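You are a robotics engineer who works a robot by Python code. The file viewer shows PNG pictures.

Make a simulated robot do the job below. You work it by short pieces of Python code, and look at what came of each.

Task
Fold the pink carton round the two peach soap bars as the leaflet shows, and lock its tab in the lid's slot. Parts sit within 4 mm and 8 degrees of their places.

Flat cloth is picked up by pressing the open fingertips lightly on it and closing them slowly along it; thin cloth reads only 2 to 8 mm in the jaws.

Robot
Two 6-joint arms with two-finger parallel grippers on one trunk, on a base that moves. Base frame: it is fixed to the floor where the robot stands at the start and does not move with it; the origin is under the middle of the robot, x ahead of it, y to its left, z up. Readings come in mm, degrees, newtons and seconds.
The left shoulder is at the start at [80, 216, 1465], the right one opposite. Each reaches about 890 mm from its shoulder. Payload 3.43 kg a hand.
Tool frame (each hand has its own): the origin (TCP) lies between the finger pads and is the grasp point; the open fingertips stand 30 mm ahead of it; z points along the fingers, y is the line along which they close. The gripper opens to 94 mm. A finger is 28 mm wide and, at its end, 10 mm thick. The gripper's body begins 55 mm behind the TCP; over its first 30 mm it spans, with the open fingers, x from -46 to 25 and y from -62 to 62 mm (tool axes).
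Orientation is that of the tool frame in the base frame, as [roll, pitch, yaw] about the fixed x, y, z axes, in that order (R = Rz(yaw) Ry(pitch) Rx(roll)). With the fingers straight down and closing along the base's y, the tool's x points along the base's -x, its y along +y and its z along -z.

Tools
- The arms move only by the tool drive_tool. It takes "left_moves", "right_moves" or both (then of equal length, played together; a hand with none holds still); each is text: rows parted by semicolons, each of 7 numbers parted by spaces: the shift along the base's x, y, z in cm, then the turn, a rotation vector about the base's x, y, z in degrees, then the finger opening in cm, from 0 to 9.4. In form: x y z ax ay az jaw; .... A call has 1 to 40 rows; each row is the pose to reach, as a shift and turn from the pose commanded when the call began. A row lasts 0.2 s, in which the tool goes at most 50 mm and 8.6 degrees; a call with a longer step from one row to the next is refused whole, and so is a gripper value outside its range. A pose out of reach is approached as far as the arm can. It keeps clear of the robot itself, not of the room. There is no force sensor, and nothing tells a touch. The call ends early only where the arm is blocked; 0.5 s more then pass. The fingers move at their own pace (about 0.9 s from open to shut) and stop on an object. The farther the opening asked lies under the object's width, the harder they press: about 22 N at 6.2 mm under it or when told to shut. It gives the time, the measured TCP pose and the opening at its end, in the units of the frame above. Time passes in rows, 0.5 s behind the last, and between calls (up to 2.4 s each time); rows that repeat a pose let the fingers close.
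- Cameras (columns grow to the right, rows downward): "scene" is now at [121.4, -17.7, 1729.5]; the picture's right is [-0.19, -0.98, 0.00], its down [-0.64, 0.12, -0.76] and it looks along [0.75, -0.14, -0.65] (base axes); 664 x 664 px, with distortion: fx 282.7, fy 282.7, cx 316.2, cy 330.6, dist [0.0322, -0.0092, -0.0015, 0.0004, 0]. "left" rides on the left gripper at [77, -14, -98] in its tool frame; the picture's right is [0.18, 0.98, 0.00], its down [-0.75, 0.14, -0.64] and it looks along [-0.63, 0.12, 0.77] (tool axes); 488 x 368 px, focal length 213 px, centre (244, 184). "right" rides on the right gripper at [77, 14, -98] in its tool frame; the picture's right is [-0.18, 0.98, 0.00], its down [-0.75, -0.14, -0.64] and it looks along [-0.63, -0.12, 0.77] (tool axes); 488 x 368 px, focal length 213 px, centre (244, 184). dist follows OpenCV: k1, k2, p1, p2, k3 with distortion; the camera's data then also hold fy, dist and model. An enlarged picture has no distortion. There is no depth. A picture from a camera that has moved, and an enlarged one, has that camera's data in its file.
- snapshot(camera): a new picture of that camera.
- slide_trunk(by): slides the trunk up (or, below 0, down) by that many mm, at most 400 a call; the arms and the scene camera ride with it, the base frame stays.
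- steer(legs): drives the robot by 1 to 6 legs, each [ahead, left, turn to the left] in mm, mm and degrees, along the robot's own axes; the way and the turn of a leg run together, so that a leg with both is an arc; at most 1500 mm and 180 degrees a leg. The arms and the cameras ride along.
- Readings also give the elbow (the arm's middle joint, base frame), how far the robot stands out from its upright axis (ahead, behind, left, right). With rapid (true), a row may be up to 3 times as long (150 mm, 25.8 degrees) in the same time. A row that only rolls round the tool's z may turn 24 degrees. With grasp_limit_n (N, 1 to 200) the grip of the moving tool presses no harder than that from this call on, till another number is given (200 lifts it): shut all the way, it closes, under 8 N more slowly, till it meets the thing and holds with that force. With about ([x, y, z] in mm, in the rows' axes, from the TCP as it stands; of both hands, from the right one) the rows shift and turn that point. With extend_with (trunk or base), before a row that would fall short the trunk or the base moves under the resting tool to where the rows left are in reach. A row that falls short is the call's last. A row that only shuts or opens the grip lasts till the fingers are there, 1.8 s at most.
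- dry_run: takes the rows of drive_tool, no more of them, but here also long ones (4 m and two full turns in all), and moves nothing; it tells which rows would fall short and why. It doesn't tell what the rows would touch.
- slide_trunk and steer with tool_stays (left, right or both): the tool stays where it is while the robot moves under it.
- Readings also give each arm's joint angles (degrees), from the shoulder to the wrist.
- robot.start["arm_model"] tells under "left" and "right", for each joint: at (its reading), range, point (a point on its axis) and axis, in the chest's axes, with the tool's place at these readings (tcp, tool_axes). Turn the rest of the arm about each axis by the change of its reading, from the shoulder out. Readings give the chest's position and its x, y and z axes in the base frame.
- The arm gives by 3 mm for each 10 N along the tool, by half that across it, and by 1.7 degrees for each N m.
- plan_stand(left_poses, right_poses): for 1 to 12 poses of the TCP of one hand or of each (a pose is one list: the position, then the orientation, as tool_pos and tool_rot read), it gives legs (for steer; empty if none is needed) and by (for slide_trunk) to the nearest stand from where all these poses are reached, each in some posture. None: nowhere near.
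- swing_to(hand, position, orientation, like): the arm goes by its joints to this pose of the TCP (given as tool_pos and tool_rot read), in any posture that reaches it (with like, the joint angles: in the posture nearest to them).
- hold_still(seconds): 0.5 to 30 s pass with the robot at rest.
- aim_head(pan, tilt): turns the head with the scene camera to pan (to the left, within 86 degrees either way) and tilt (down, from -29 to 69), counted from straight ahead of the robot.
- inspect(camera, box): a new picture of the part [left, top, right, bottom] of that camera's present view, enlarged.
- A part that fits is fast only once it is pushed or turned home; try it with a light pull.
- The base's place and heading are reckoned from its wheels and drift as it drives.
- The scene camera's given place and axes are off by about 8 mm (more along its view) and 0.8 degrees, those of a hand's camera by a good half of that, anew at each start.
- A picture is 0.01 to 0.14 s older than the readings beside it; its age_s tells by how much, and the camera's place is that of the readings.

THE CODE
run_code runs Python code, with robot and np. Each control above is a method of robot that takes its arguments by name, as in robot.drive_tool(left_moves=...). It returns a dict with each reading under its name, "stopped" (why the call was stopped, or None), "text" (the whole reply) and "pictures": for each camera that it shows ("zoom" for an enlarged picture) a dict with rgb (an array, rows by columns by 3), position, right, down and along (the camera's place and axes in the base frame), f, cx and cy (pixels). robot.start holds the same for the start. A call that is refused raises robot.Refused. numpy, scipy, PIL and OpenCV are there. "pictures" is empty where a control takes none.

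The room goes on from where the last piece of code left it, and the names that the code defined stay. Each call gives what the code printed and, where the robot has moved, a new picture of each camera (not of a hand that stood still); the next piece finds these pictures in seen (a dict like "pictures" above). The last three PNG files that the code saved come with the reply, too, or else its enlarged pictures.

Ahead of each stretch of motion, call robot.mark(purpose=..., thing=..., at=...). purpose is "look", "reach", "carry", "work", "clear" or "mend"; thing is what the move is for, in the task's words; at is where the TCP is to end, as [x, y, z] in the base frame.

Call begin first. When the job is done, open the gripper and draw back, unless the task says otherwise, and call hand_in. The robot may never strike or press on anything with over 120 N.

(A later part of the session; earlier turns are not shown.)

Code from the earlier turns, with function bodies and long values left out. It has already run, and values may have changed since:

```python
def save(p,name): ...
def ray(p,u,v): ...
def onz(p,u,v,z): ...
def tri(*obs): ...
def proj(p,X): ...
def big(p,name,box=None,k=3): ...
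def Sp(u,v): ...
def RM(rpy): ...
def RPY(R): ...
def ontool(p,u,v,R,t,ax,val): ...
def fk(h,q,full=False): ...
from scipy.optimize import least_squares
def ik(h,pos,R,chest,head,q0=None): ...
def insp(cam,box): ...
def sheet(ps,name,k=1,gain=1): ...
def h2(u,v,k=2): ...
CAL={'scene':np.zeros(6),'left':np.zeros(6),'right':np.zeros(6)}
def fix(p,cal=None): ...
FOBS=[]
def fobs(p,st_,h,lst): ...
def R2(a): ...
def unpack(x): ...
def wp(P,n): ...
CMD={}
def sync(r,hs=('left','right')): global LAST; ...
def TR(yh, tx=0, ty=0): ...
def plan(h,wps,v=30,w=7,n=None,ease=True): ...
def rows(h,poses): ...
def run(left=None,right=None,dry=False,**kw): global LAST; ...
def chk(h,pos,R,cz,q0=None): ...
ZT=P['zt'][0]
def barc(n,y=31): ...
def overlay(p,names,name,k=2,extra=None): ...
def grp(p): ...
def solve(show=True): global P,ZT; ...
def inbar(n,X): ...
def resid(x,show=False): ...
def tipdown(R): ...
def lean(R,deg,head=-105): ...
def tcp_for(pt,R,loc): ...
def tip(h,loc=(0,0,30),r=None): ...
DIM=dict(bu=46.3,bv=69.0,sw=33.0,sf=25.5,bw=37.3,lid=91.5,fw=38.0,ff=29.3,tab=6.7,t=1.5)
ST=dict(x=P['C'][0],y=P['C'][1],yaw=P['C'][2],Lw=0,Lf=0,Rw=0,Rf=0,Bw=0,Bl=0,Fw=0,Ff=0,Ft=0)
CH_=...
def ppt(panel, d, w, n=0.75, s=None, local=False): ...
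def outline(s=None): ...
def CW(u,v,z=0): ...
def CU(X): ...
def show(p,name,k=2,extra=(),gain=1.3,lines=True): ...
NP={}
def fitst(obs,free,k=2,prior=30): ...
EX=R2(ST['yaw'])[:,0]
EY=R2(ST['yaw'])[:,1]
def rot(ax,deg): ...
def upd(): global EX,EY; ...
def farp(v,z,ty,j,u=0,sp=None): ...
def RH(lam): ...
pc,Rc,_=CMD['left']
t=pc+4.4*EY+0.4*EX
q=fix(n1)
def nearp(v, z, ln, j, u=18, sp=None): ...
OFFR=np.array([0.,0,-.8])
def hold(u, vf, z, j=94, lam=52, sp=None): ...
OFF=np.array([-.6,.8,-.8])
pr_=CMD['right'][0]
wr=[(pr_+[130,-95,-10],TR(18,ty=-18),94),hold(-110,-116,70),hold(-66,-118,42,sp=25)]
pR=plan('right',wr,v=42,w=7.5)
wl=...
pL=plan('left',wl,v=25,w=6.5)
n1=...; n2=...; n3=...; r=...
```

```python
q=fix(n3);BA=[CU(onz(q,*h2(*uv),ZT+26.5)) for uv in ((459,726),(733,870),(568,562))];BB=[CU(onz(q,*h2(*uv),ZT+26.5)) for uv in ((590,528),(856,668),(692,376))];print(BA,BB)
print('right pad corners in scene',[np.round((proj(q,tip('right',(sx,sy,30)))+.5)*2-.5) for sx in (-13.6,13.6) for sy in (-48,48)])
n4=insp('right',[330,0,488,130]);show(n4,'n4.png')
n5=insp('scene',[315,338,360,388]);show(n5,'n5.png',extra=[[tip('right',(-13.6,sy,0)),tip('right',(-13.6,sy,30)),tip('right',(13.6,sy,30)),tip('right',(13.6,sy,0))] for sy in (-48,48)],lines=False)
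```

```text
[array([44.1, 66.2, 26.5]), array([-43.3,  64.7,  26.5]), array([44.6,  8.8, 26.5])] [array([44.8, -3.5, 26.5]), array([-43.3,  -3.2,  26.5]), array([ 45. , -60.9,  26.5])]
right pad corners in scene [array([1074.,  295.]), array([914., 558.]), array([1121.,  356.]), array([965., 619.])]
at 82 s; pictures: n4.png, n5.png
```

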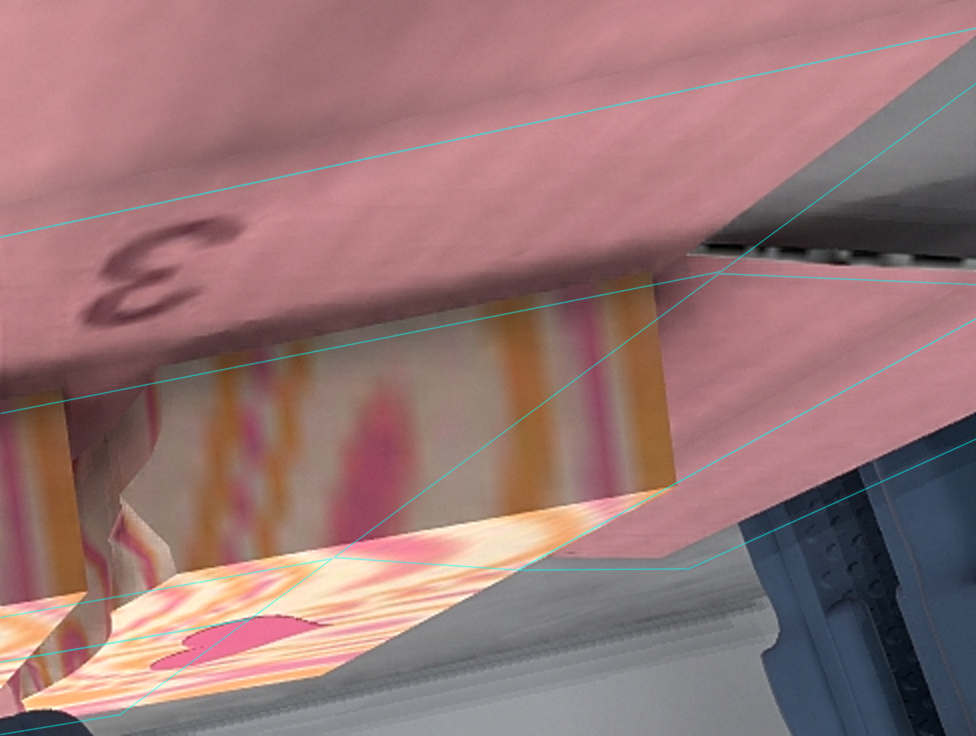

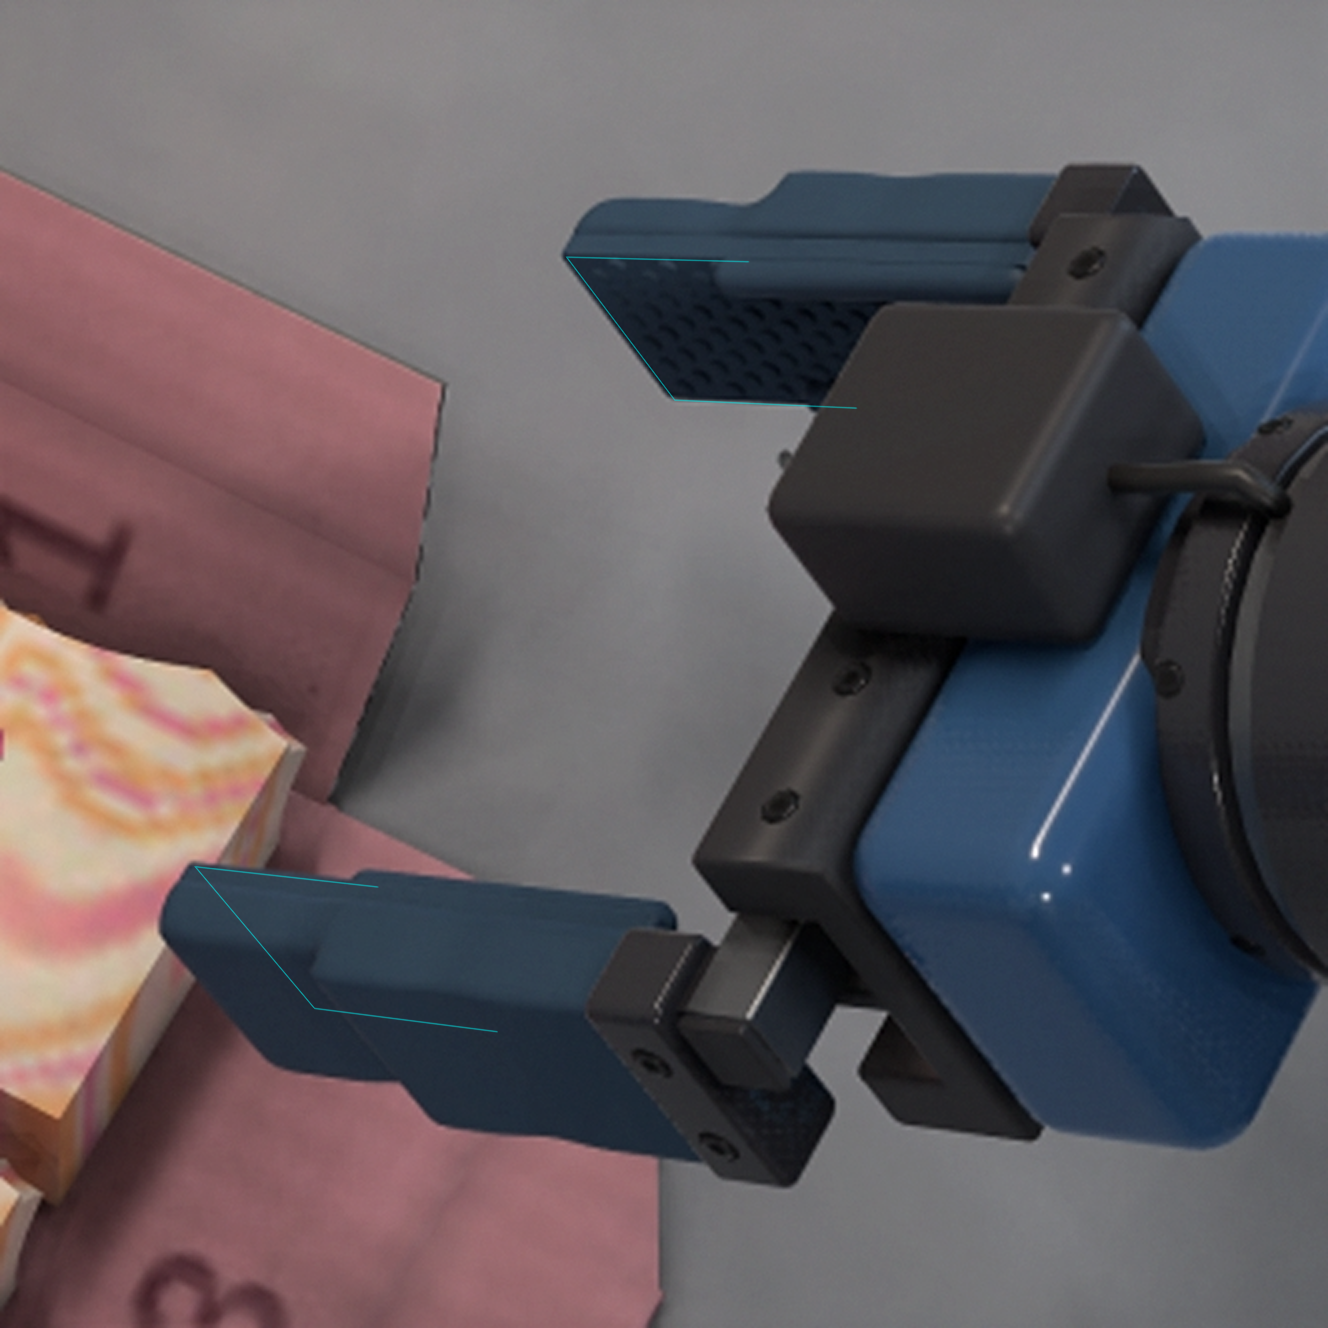

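```python
ROBS=[(n2,ppt(*NP['f2R']),(427,146)),(n2,ppt(*NP['snearR']),(344,471)),(n2,ppt(*NP['sfarR']),(411,496)),(n2,CW(-43.2,-3.3,26.5),(753,329)),(n2,CW(-43.2,-3.3,1.5),(745,214)),(n2,CW(-43,-61.5,26.5),(503,371)),
(n4,ppt(*NP['bNL']),(690,254)),(n4,CW(-43.5,65,26.5),(677,486)),(n4,CW(-43.5,65,1.5),(652,270)),(n4,CW(44.3,66.2,26.5),(324,676)),(n4,ppt(*NP['sfarL']),(661,558)),(n4,CW(-43.2,-3.3,26.5),(86,592)),(n4,CW(-43.2,-3.3,1.5),(62,388))]
def fr(x):
    cal={'right':x[:6]};r=[]
    for p,X,uv in ROBS:
        q=fix(p,cal);X=X+x[6:9];r+=list((proj(q,X)-h2(*uv))*np.linalg.norm(X-q['position'])/p['f']/.5)
    for p,R,t,sx,y,u,v in FOBS:
        if p['cam']=='right':
            X=t+R@np.array([sx*13.65,y+np.sign(y)*1.1,30.2]);r+=list((proj(fix(p,cal),X)-[u,v])*150/p['f']/.4)
    return np.r_[r,x[:3]/4,x[3:6]/.45,x[6:9]/[.8,.8,1.5]]
so=least_squares(fr,np.r_[CAL['right'],0,0,0]);print(np.round(so.x,2).tolist(),np.round(so.fun,1))
CAL['right']=so.x[:6]
```

```text
[-1.03, -4.88, -0.9, -0.05, 0.51, 0.19, -0.39, -1.18, -2.78] [-0.4 -0.5 -2.1  1.6 -1.5  1.7  2.7 -2.3 -0.7  1.3  3.3 -1.1  3.1  0.4 -2.9 -0.8 -3.   2.4 -0.6 -1.2  2.3 -0.8  0.7 -1.5  0.1  0.9  0.  -0.7  0.
 -0.9 -0.4 -0.3 -0.5  1.3 -0.3 -1.2 -0.2 -0.1  1.1  0.4 -0.5 -1.5 -1.9]
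at 82 s; pictures: none, as the robot has not moved
```

```python
def fr2(x):
    r=fr(x);r[-9:-6]*=.5;return r
so=least_squares(fr2,so.x);print(np.round(so.x,2).tolist(),np.round(so.fun,1));CAL['right']=so.x[:6]
OFF=np.array([-.8,0,.4]);OFFR=np.array([-.7,-.2,2.6])
print(CU(tip('left',(-14,0,30))),CU(tip('right',(14,-47,30))))
Ls=[(128,6.5,12),(123.3,7,12),(122.4,10,12),(120.5,14.5,13),(117.5,20,14),(113,25.5,15),(107,30,15),(100,32,15),(92,32,14),(84,32,12),(77,31.5,9),(71.5,31,7),(68.2,31,5),(67,31,4)]
Rs=[(-54,-118,38),(-40,-117,35),(-31,-115,33),(-30,-112,32),(-30,-109,32),(-30,-105.5,34),(-30,-100.5,37.5),(-30,-94,40.5),(-30,-87,41),(-30,-80,38),(-30,-74.5,34),(-30,-70.5,31.5),(-30,-68,31),(-30,-67,31)]
sL=[nearp(*a,12) for a in Ls];sR=[hold(*a) for a in Rs]
r=run(left=sL,right=sR,dry=True)
```

```text
[-1.05, -4.94, -0.91, -0.07, 0.52, 0.19, -0.39, -1.18, -2.78] [-0.4 -0.4 -2.1  1.6 -1.5  1.7  2.7 -2.2 -0.7  1.3  3.3 -1.1  3.1  0.4 -2.9 -0.7 -3.   2.4 -0.6 -1.2  2.3 -0.9  0.7 -1.5  0.1  0.9  0.  -0.6  0.
 -0.9 -0.4 -0.3 -0.5  1.4 -0.1 -0.6 -0.1 -0.2  1.1  0.4 -0.5 -1.5 -1.9]
[ 18.4 131.3   7.3] [ -66.6 -118.9   44.2]
14 rows: every row is in reach
at 82 s; pictures: scene
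```

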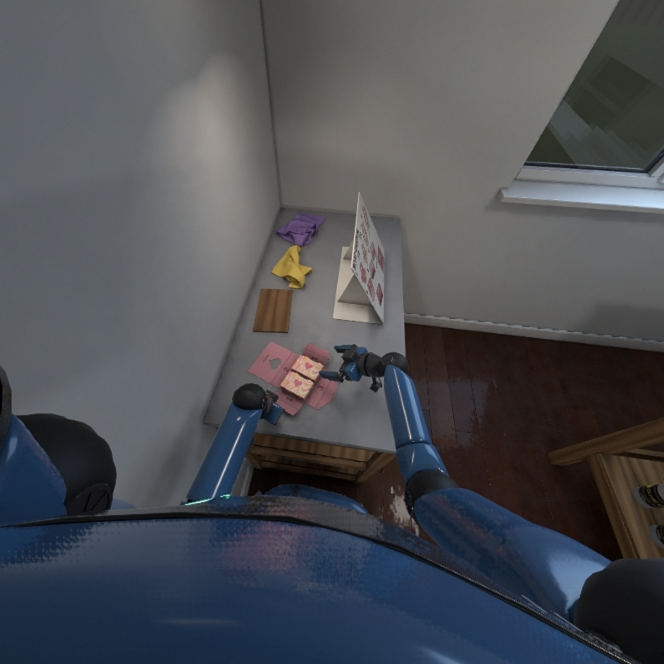

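```python
robot.mark(purpose='work',thing='both side walls of the pink carton',at=sL[-2][0].round().tolist())
r=run(left=sL[:-1],right=sR[:-1])
ST['Lw']=ST['Rw']=92
print(CU(tip('left',(-14,0,30))),CU(tip('right',(14,-47,30))))
n2=insp('right',[130,0,480,260]);show(n2,'n2.png');n3=insp('scene',[240,325,356,435]);show(n3,'n3.png')
```

```text
13 rows t 85.1 stopped None chest z 1496.2
left [855.8, -114.3, 919.5] err [-1.3  0.1 -1.3] rot err [-0.2  0.3 -0.2] open 12.1 q [-7.1, -5.9, 0.0, 101.2, 1.2, -90.2, -10.3]
right [749.1, -175.6, 922.3] err [-1.  -0.3  2.9] rot err [-0.5 -0.2 -0.3] open 93.9 q [-20.6, 8.1, 0.0, 71.1, 50.8, -53.4, -74.3]
["left joints allow a turn about the tool's z of: [160.0, -180.0]", "right joints allow a turn about the tool's z of: [240.0, -90.0]"]
[17.4 67.9 29.4] [-30.3 -68.5  31.7]
at 85 s; pictures: scene, right, left, n2.png, n3.png
```

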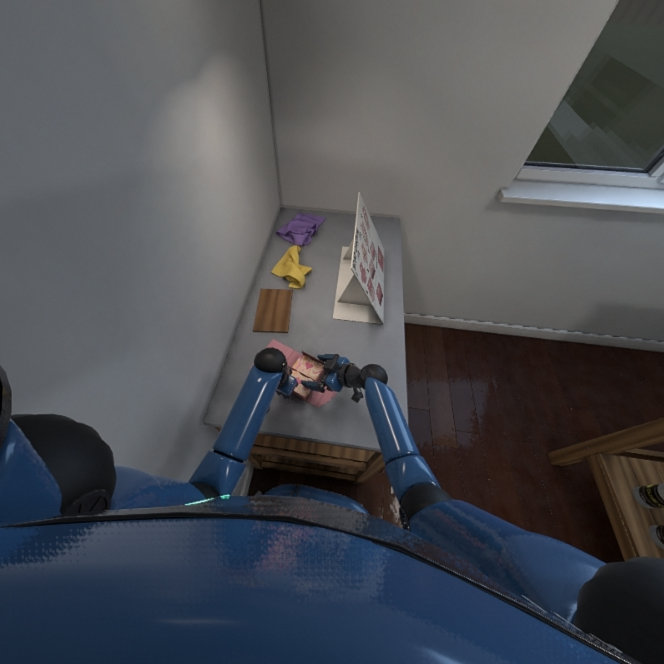

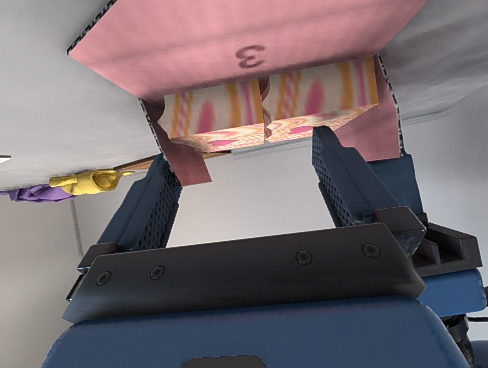

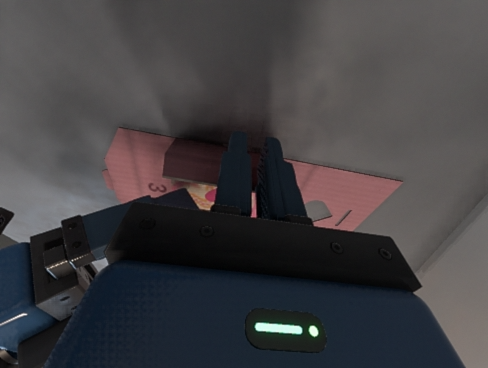

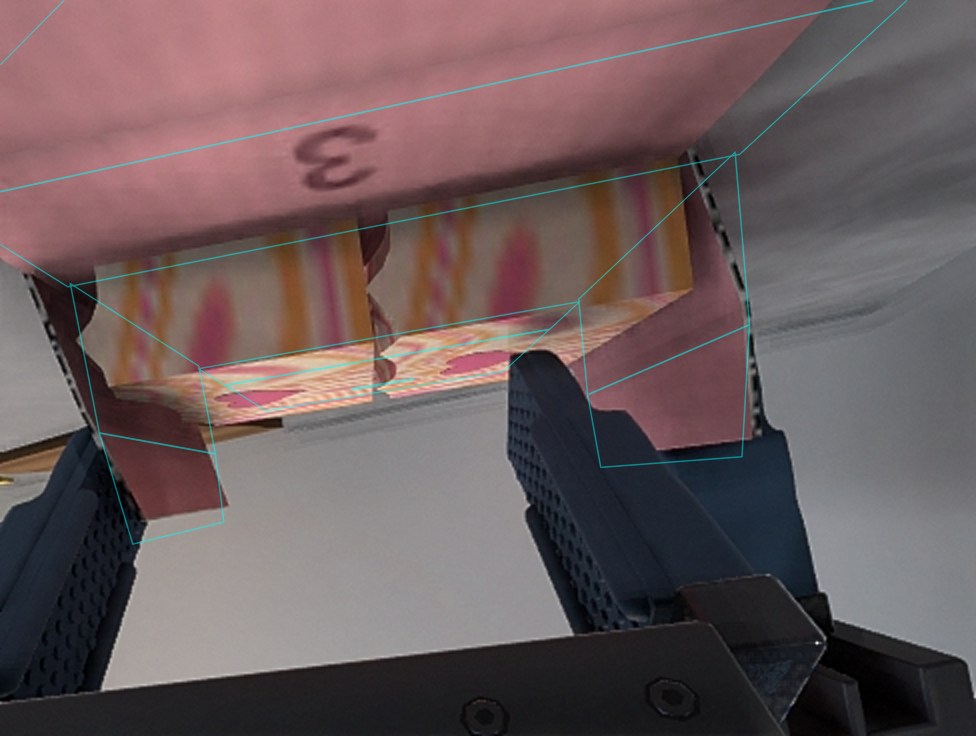

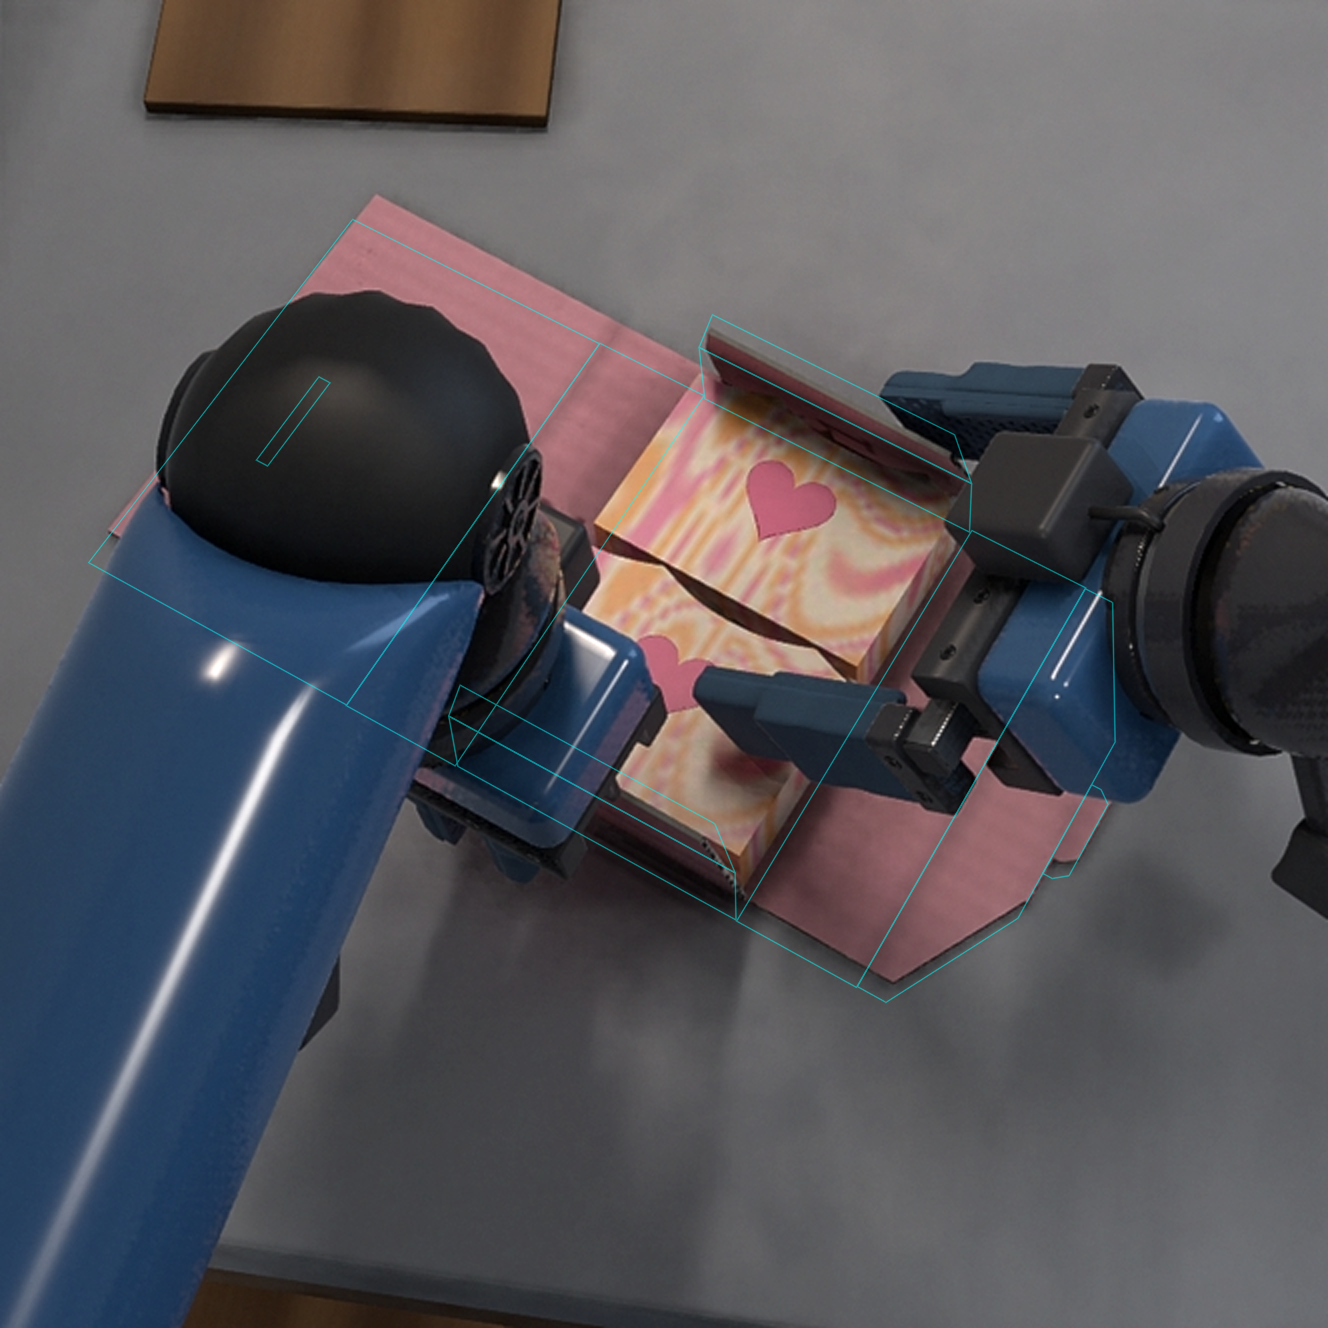

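```python
WOFF={'right':np.array([.4,1.2,2.6]),'left':np.zeros(3),'scene':np.zeros(3)}
_fix0=fix
def fix(p,cal=None):
    q=_fix0(p,cal)
    if cal is None: q['position']=q['position']+WOFF[p['cam']]
    return q
fitst([(n3,{'lidR':(376,194),'lidL':(108,530),'f2L':(892,981),'sfarR':(709,333)}),(n2,{'bNL':(688,151),'bNR':(36,270),'shnearL':(741,305),'snearL':(752,440),'snearR':(146,519),'sfarR':(228,505)})],['x','y','yaw','Lw','Lf','Rw','Rf']);upd()
q=fix(n3);print('B',[CU(onz(q,*h2(*uv),ZT+26.5)) for uv in ((595,523),(858,668))],'A',CU(onz(q,*h2(740,852),ZT+26.5)))
def onu(q,uv,u0):
    o,d=ray(q,*uv);return CU(o+d*((CW(u0,0,0)-o)@EX)/(d@EX))
q=fix(n2);print([onu(q,h2(*uv),-43.5) for uv in ((358,217),(373,341),(679,156),(692,290))])
print(CU(tip('left',(-14,0,30))),CU(tip('right',(14,-47,30))));show(n2,'n2.png')
```

```text
{'x': 795.4, 'y': -185.8, 'yaw': -30.7, 'Lw': 78.1, 'Lf': 6.6, 'Rw': 96.3, 'Rf': 19.0, 'Bw': 0, 'Bl': 0, 'Fw': 0, 'Ff': 0, 'Ft': 0} res [ 0.   0.3 -0.3 -0.  -0.5  0.4 -0.2 -0.3  1.2  0.5 -2.1  2.3  0.5  1.3 -0.1 -0.4  0.  -0.4  0.1  0.2]
B [array([44.1,  2.6, 26.5]), array([-44.1,   2.8,  26.5])] A [-44.1  65.6  26.5]
[array([-43.5,   3.1,   0.4]), array([-43.5,   2.6,  26.4]), array([-43.5,  68. ,   0.3]), array([-43.5,  67.3,  27. ])]
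[15.7 75.6 29.4] [-29.  -61.8  31.7]
at 85 s; pictures: n2.png
```

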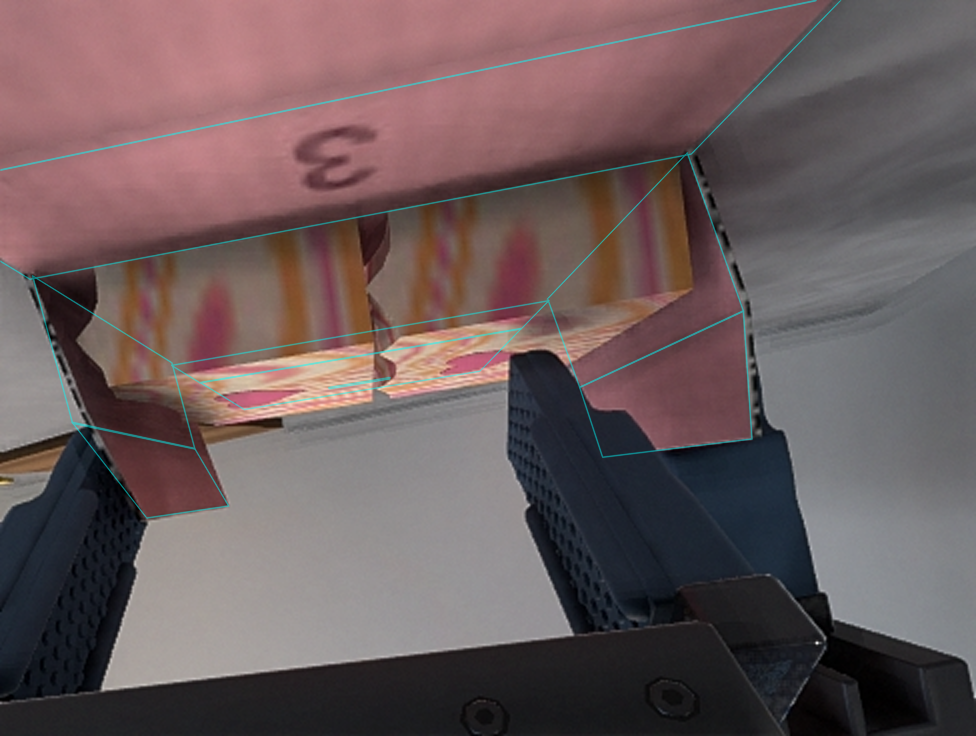

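```python
ST['Rw']=104;ST['Rf']=0
OFF=np.array([-1.1,0,.3]);OFFR=np.array([-.8,-.3,3.6])
sL=[nearp(v,31,4,12,u=15.7) for v in (75.5,74,71,68,66,65,65)]
sR=[hold(-29,v,32) for v in (-65,-68.5,-70,-70,-70,-70,-70)]
r=run(left=sL,right=sR)
ST['Lw']=99;ST['Rw']=90;ST['Lf']=0
print(CU(tip('left',(-14,0,30))),CU(tip('right',(14,-47,30))))
n2=insp('right',[130,0,480,260]);show(n2,'n2.png');n3=insp('scene',[240,325,356,435]);show(n3,'n3.png')
```

```text
7 rows t 86.7 stopped None chest z 1496.2
left [849.6, -123.6, 919.8] err [-1.7  0.5 -1.4] rot err [ 0.1 -0.1 -0.3] open 12.0 q [-7.9, -3.4, 0.0, 98.8, 0.7, -91.5, -10.9]
right [745.7, -183.9, 920.5] err [-0.9 -1.1  1.1] rot err [-0.  -0.2 -0. ] open 93.9 q [-20.1, 9.2, 0.0, 69.6, 50.6, -53.0, -73.8]
["left joints allow a turn about the tool's z of: [160.0, -180.0]", "right joints allow a turn about the tool's z of: [240.0, -100.0]"]
[14.8 65.2 29.3] [-28.6 -70.7  29.5]
at 87 s; pictures: scene, right, left, n2.png, n3.png
```

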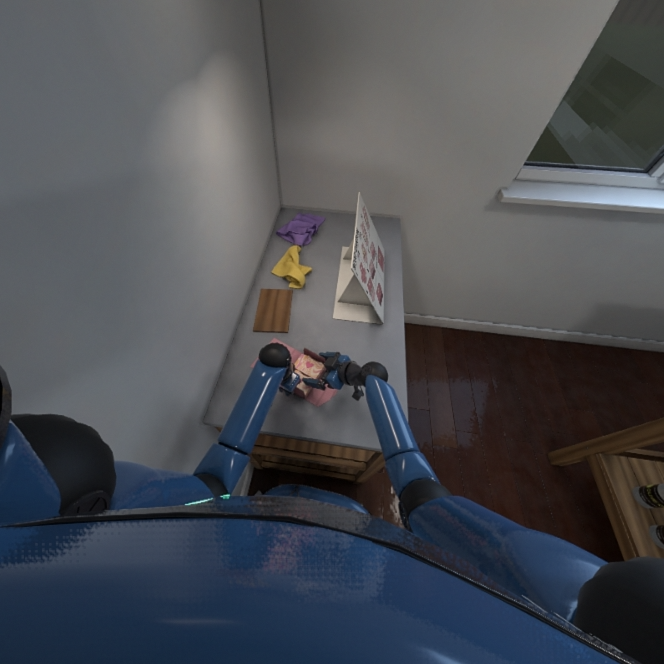

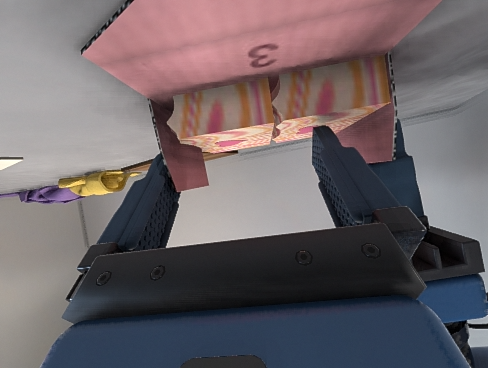

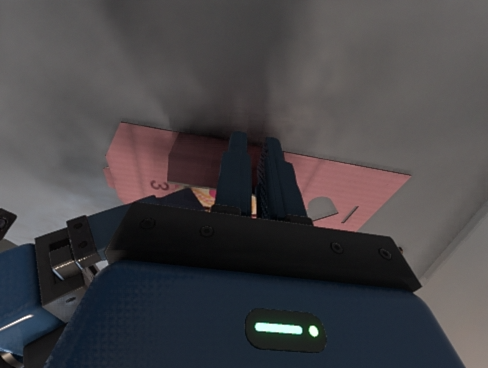

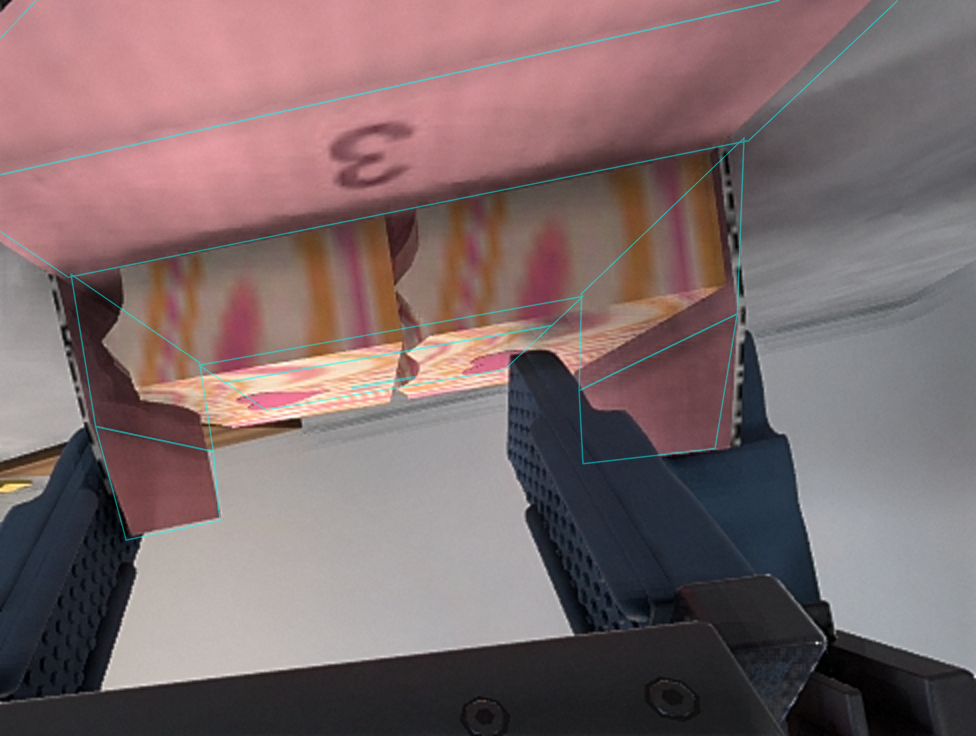

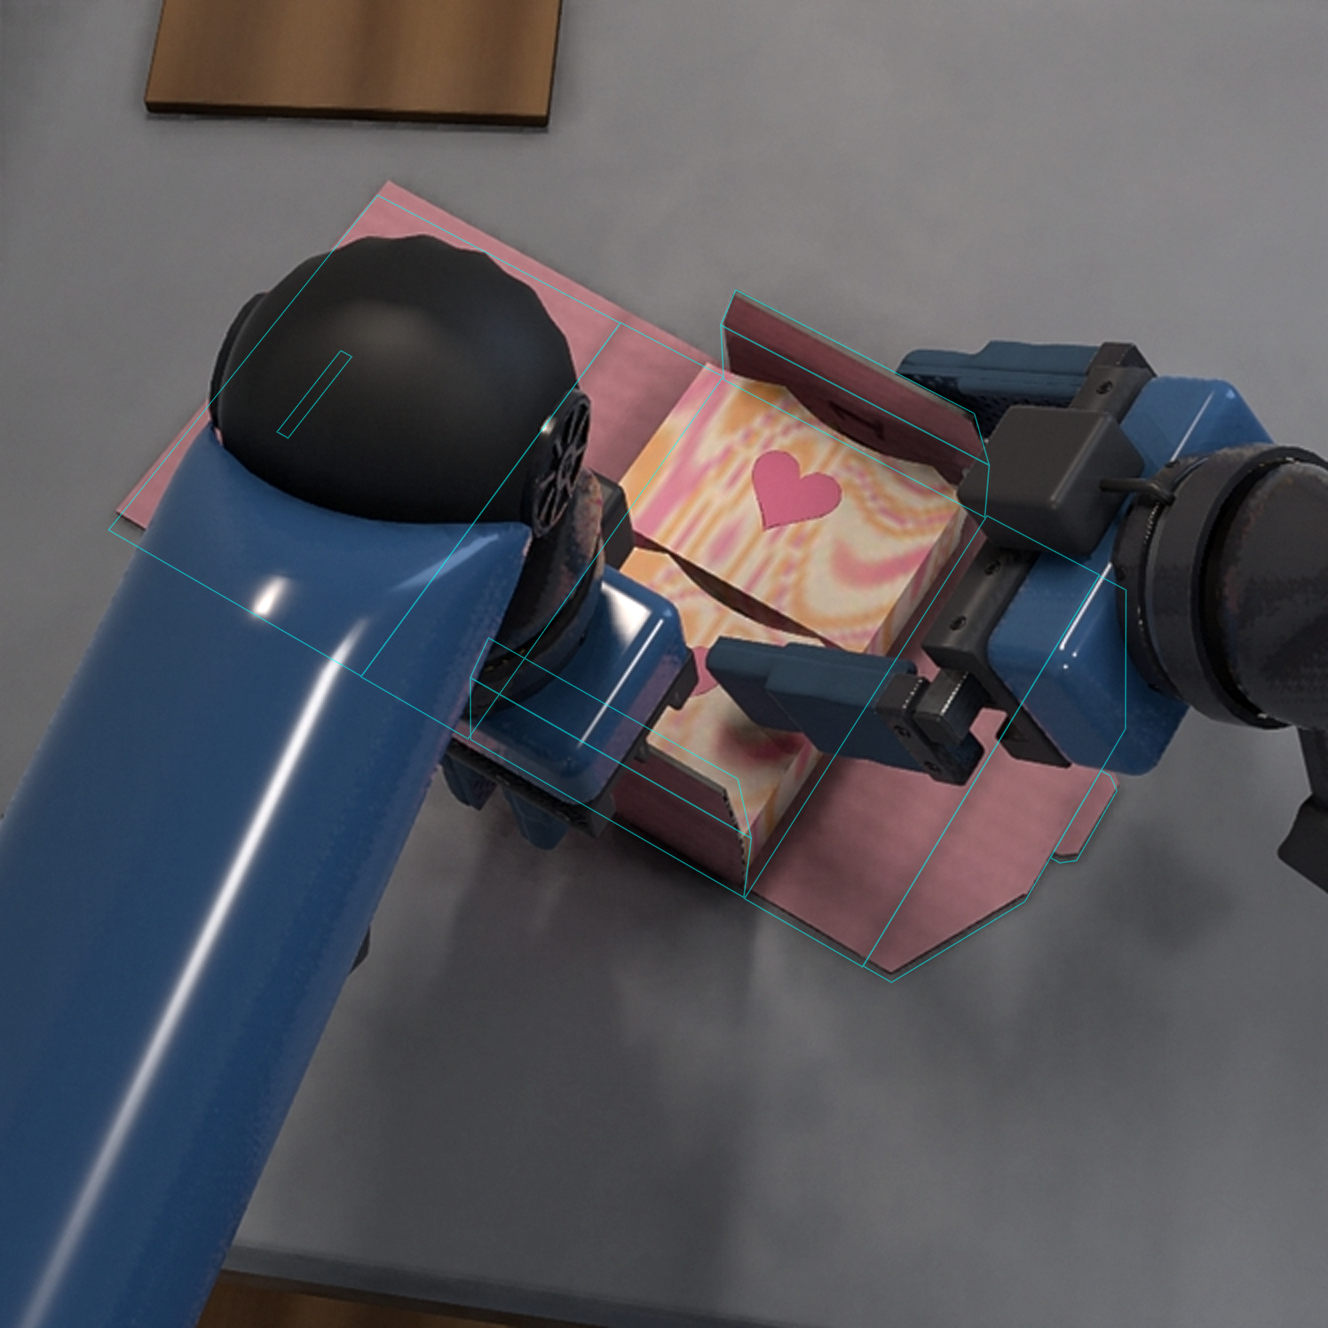

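```python
fitst([(n3,{'lidR':(388,180),'lidL':(116,512),'f2L':(892,970),'sfarR':(738,295)}),(n2,{'bNL':(721,145),'bNR':(58,274),'shnearL':(735,305),'snearL':(733,447),'snearR':(131,535),'sfarR':(218,518),'shnearR':(96,424)})],['x','y','yaw','Lw','Lf','Rw','Rf']);upd()
q=fix(n2);print([onu(q,h2(*uv),-43.5) for uv in ((386,213),(401,342),(712,152),(724,286))])
print(CU(tip('left',(-14,0,30))),CU(tip('right',(14,-47,30))))
n4=insp('right',[130,70,250,200]);big(n4,'n4.png',None,2)
```

```text
{'x': 793.8, 'y': -189.4, 'yaw': -31.4, 'Lw': 91.8, 'Lf': -0.8, 'Rw': 96.7, 'Rf': -4.5, 'Bw': 0, 'Bl': 0, 'Fw': 0, 'Ff': 0, 'Ft': 0} res [ 0.3  0.4  0.4 -0.1 -0.1  0.2 -0.8 -1.1  1.6  0.6 -1.8  1.3  0.5  3.  -0.   0.6 -0.1  0.6  0.7  0.4  0.1  0.1]
[array([-43.5,   3.4,   0.1]), array([-43.5,   2.7,  26.8]), array([-43.5,  67.9,   0.6]), array([-43.5,  66.9,  26.8])]
[13.5 69.3 29.3] [-28.3 -67.1  29.5]
at 87 s; pictures: n4.png
```

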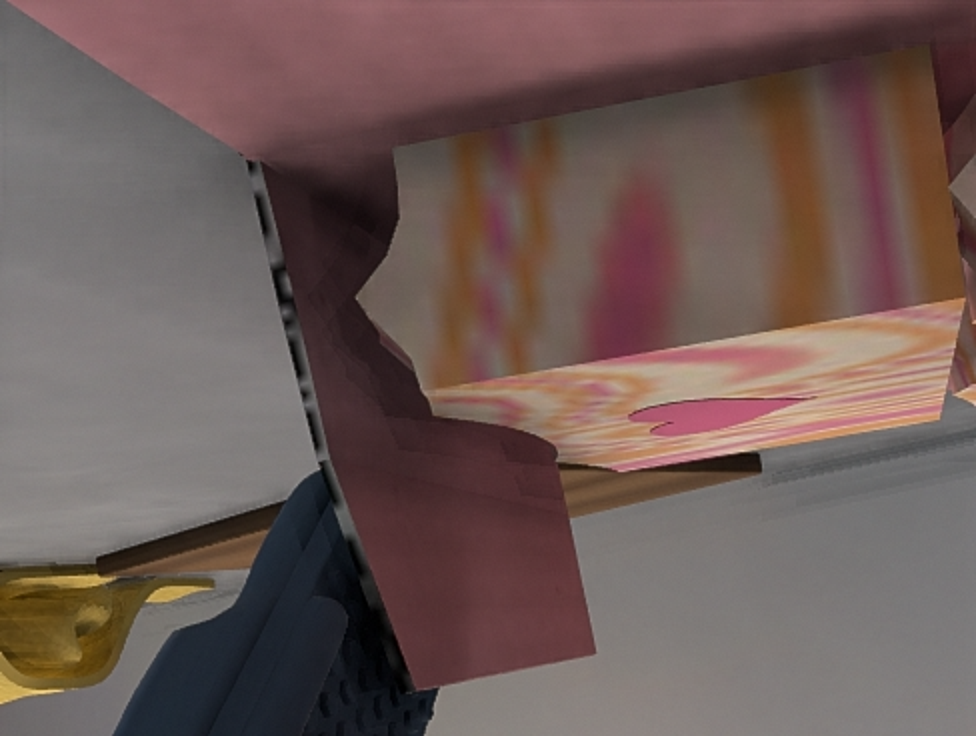

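```python
def ppt(panel,d,w,n=0,s=None,local=False):
    s=s or ST
    if panel=='base': X=np.array([d,w,1.5+n])
    else:
        names,dr,b,ls=CH_[panel[0]];r_=DIM[b];z=1.5;a=0
        for nm,l in zip(names,ls):
            a+=np.radians(s[nm])
            if nm==panel: r_+=d*np.cos(a)-n*np.sin(a);z+=d*np.sin(a)+n*np.cos(a);break
            r_+=DIM[l]*np.cos(a);z+=DIM[l]*np.sin(a)
        X=np.array([dr[0]*r_+abs(dr[1])*w,dr[1]*r_+abs(dr[0])*w,z])
    return X if local else np.array([s['x'],s['y'],ZT])+R2(s['yaw'])@X
OFF=np.array([-1.5,.3,.3])
sL=[nearp(v,z,4,12,u=13.5) for v,z in ((69,33),(68,36.5),(65.5,40),(63,42),(61,42.4))]
robot.mark(purpose='work',thing='near side flap of the pink carton',at=sL[-1][0].round().tolist())
r=run(left=sL)
ST['Lw']=99;ST['Lf']=20
print(CU(tip('left',(-14,0,30))))
n2=insp('right',[130,0,480,260]);show(n2,'n2.png')
```

```text
5 rows t 88.0 stopped None chest z 1496.2
left [846.7, -129.4, 931.8] err [-0.3  1.6 -0.8] rot err [ 0.1  0.  -0.1] open 12.0 q [-8.1, -2.3, 0.0, 99.6, 0.7, -93.5, -11.2]
["left joints allow a turn about the tool's z of: [160.0, -180.0]"]
[13.8 62.8 41.3]
at 88 s; pictures: scene, left, n2.png
```

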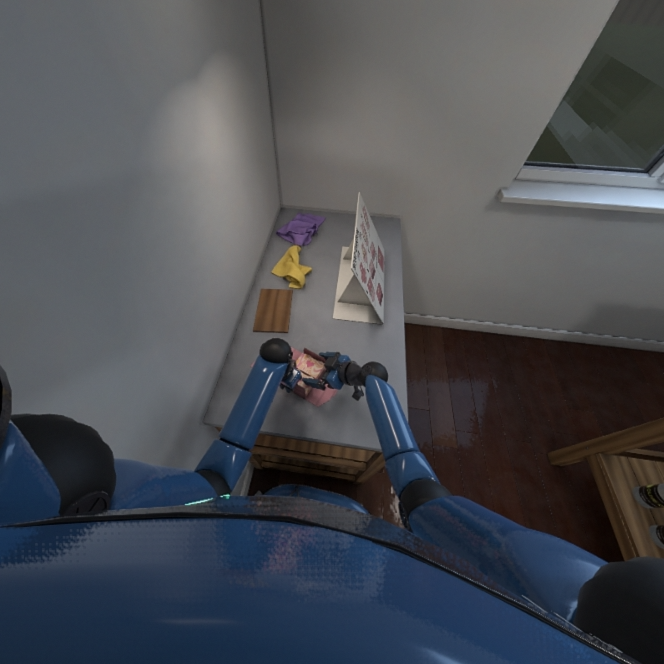

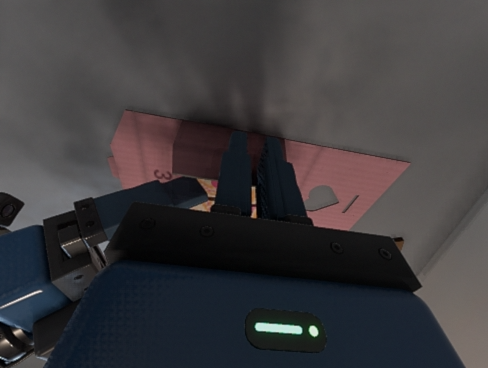

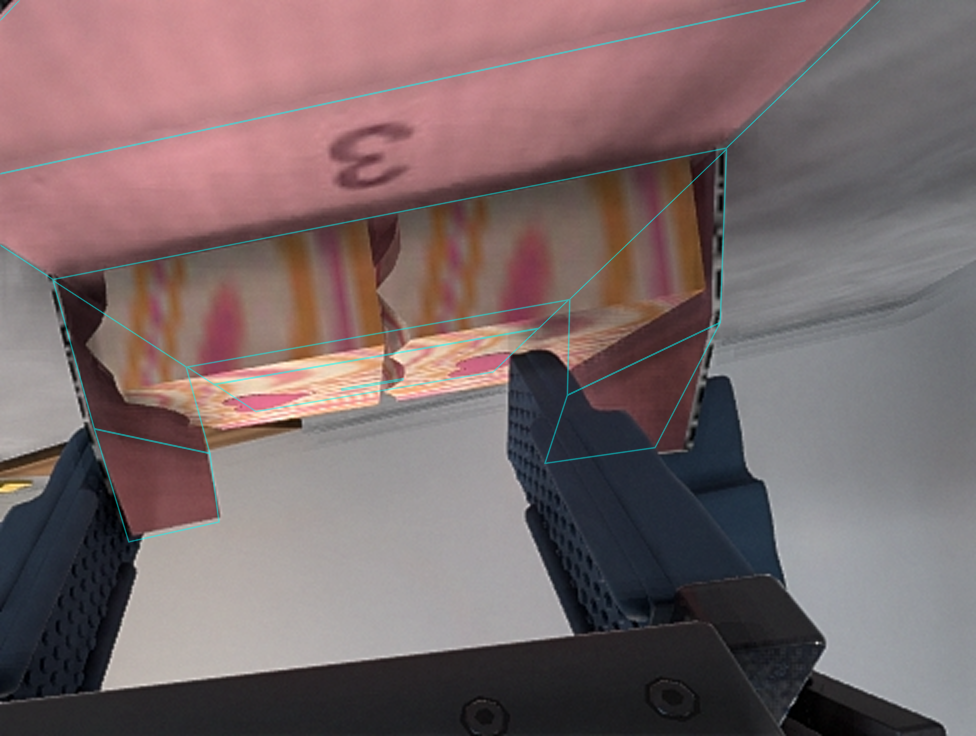

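```python
q=fix(n2);print([onu(q,h2(*uv),-43.5) for uv in ((368,218),(383,345),(689,156),(702,292))],'creases',[onu(q,h2(*uv),-46) for uv in ((58,277),(716,150))])
fitst([(n2,{'shnearL':(711,318),'snearL':(686,449)})],['Lw','Lf'])
```

```text
[array([-43.5,  -0.5,   0.4]), array([-43.5,  -1.2,  26.8]), array([-43.5,  63.5,   0.5]), array([-43.5,  62.6,  27.3])] creases [array([-46. , -67.6,   1.2]), array([-46. ,  67.1,   1.5])]
{'x': 793.8, 'y': -189.4, 'yaw': -31.4, 'Lw': 101.9, 'Lf': -1.0, 'Rw': 96.7, 'Rf': -4.5, 'Bw': 0, 'Bl': 0, 'Fw': 0, 'Ff': 0, 'Ft': 0} res [-0.1  1.  -0.   1.3]
at 88 s; pictures: none, as the robot has not moved
```

```python
OFF=np.array([-.8,.9,.6])
sL=[nearp(v,z,4,j,u=15) for v,z,j in ((63.5,47,12),(64.3,52,8),(64,55,4),(61.5,55.2,4),(58.2,54.3,4),(53.8,50.8,4),(50.5,46.3,4),(48.9,42.3,4),(48.3,39.5,4),(48.2,38.5,4))]
r=run(left=sL)
ST['Lw']=92;ST['Lf']=82
print(CU(tip('left',(-14,0,30))))
n2=insp('right',[130,0,480,260]);show(n2,'n2.png')
```

```text
10 rows t 90.5 stopped None chest z 1496.2
left [840.2, -143.6, 929.0] err [-0.7 -0.3  0.6] rot err [-0.2  0.1 -0.1] open 4.1 q [-8.3, -0.2, 0.0, 96.8, 0.8, -92.5, -11.0]
["left joints allow a turn about the tool's z of: [160.0, -180.0]"]
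[15.7 47.1 38.6]
at 90 s; pictures: scene, left, n2.png
```

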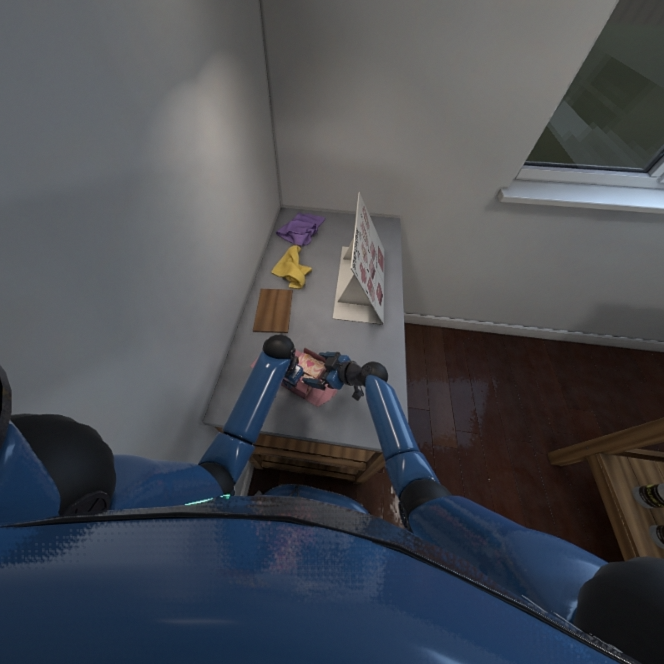

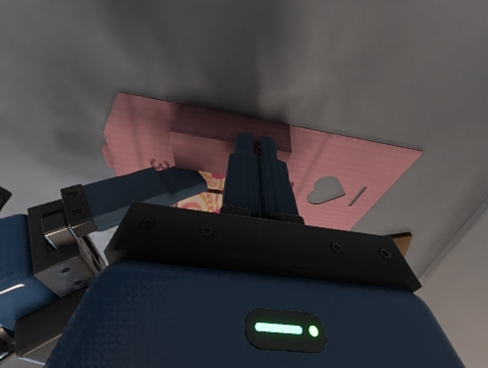

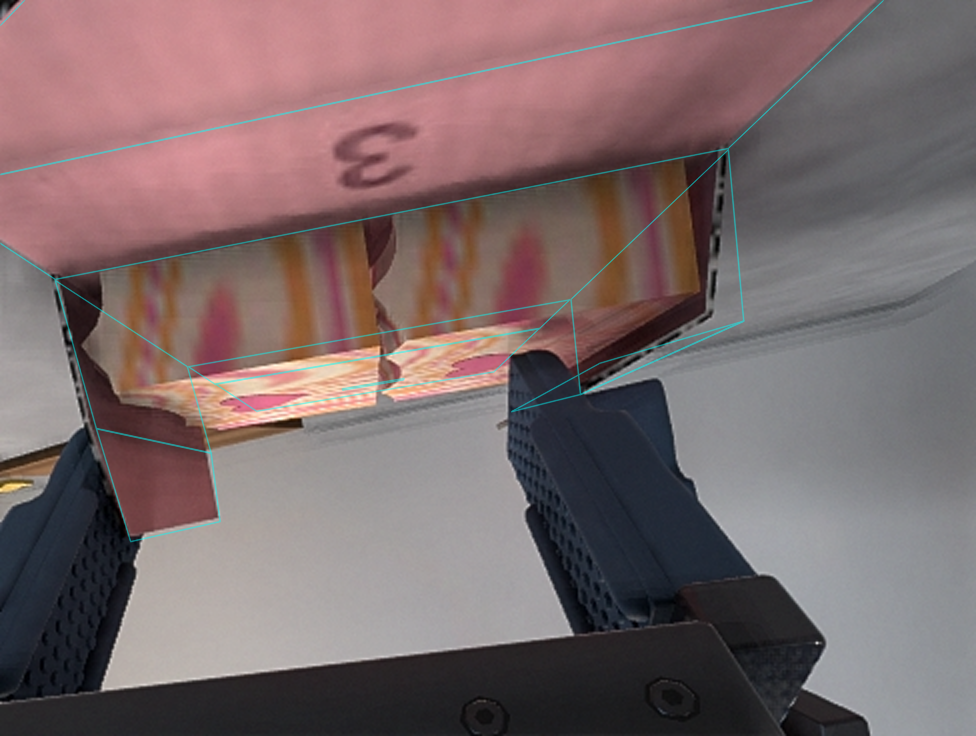

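```python
q=fix(n2);print([onu(q,h2(*uv),-43.5) for uv in ((363,221),(378,347),(683,158),(698,292))],'creases',[onu(q,h2(*uv),-46) for uv in ((60,277),(718,150))],'top',onu(q,h2(705,312),-46))
n4=insp('right',[300,50,420,170]);show(n4,'n4.png');n1=insp('left',[150,90,320,220]);show(n1,'n1.png',gain=1.8)
```

```text
[array([-43.5,  -2. ,   0.7]), array([-43.5,  -2.7,  26.9]), array([-43.5,  62. ,   0.5]), array([-43.5,  61.5,  27. ])] creases [array([-46. , -67.6,   1.2]), array([-46. ,  67.1,   1.4])] top [-46.   61.   31.6]
at 90 s; pictures: n4.png, n1.png
```

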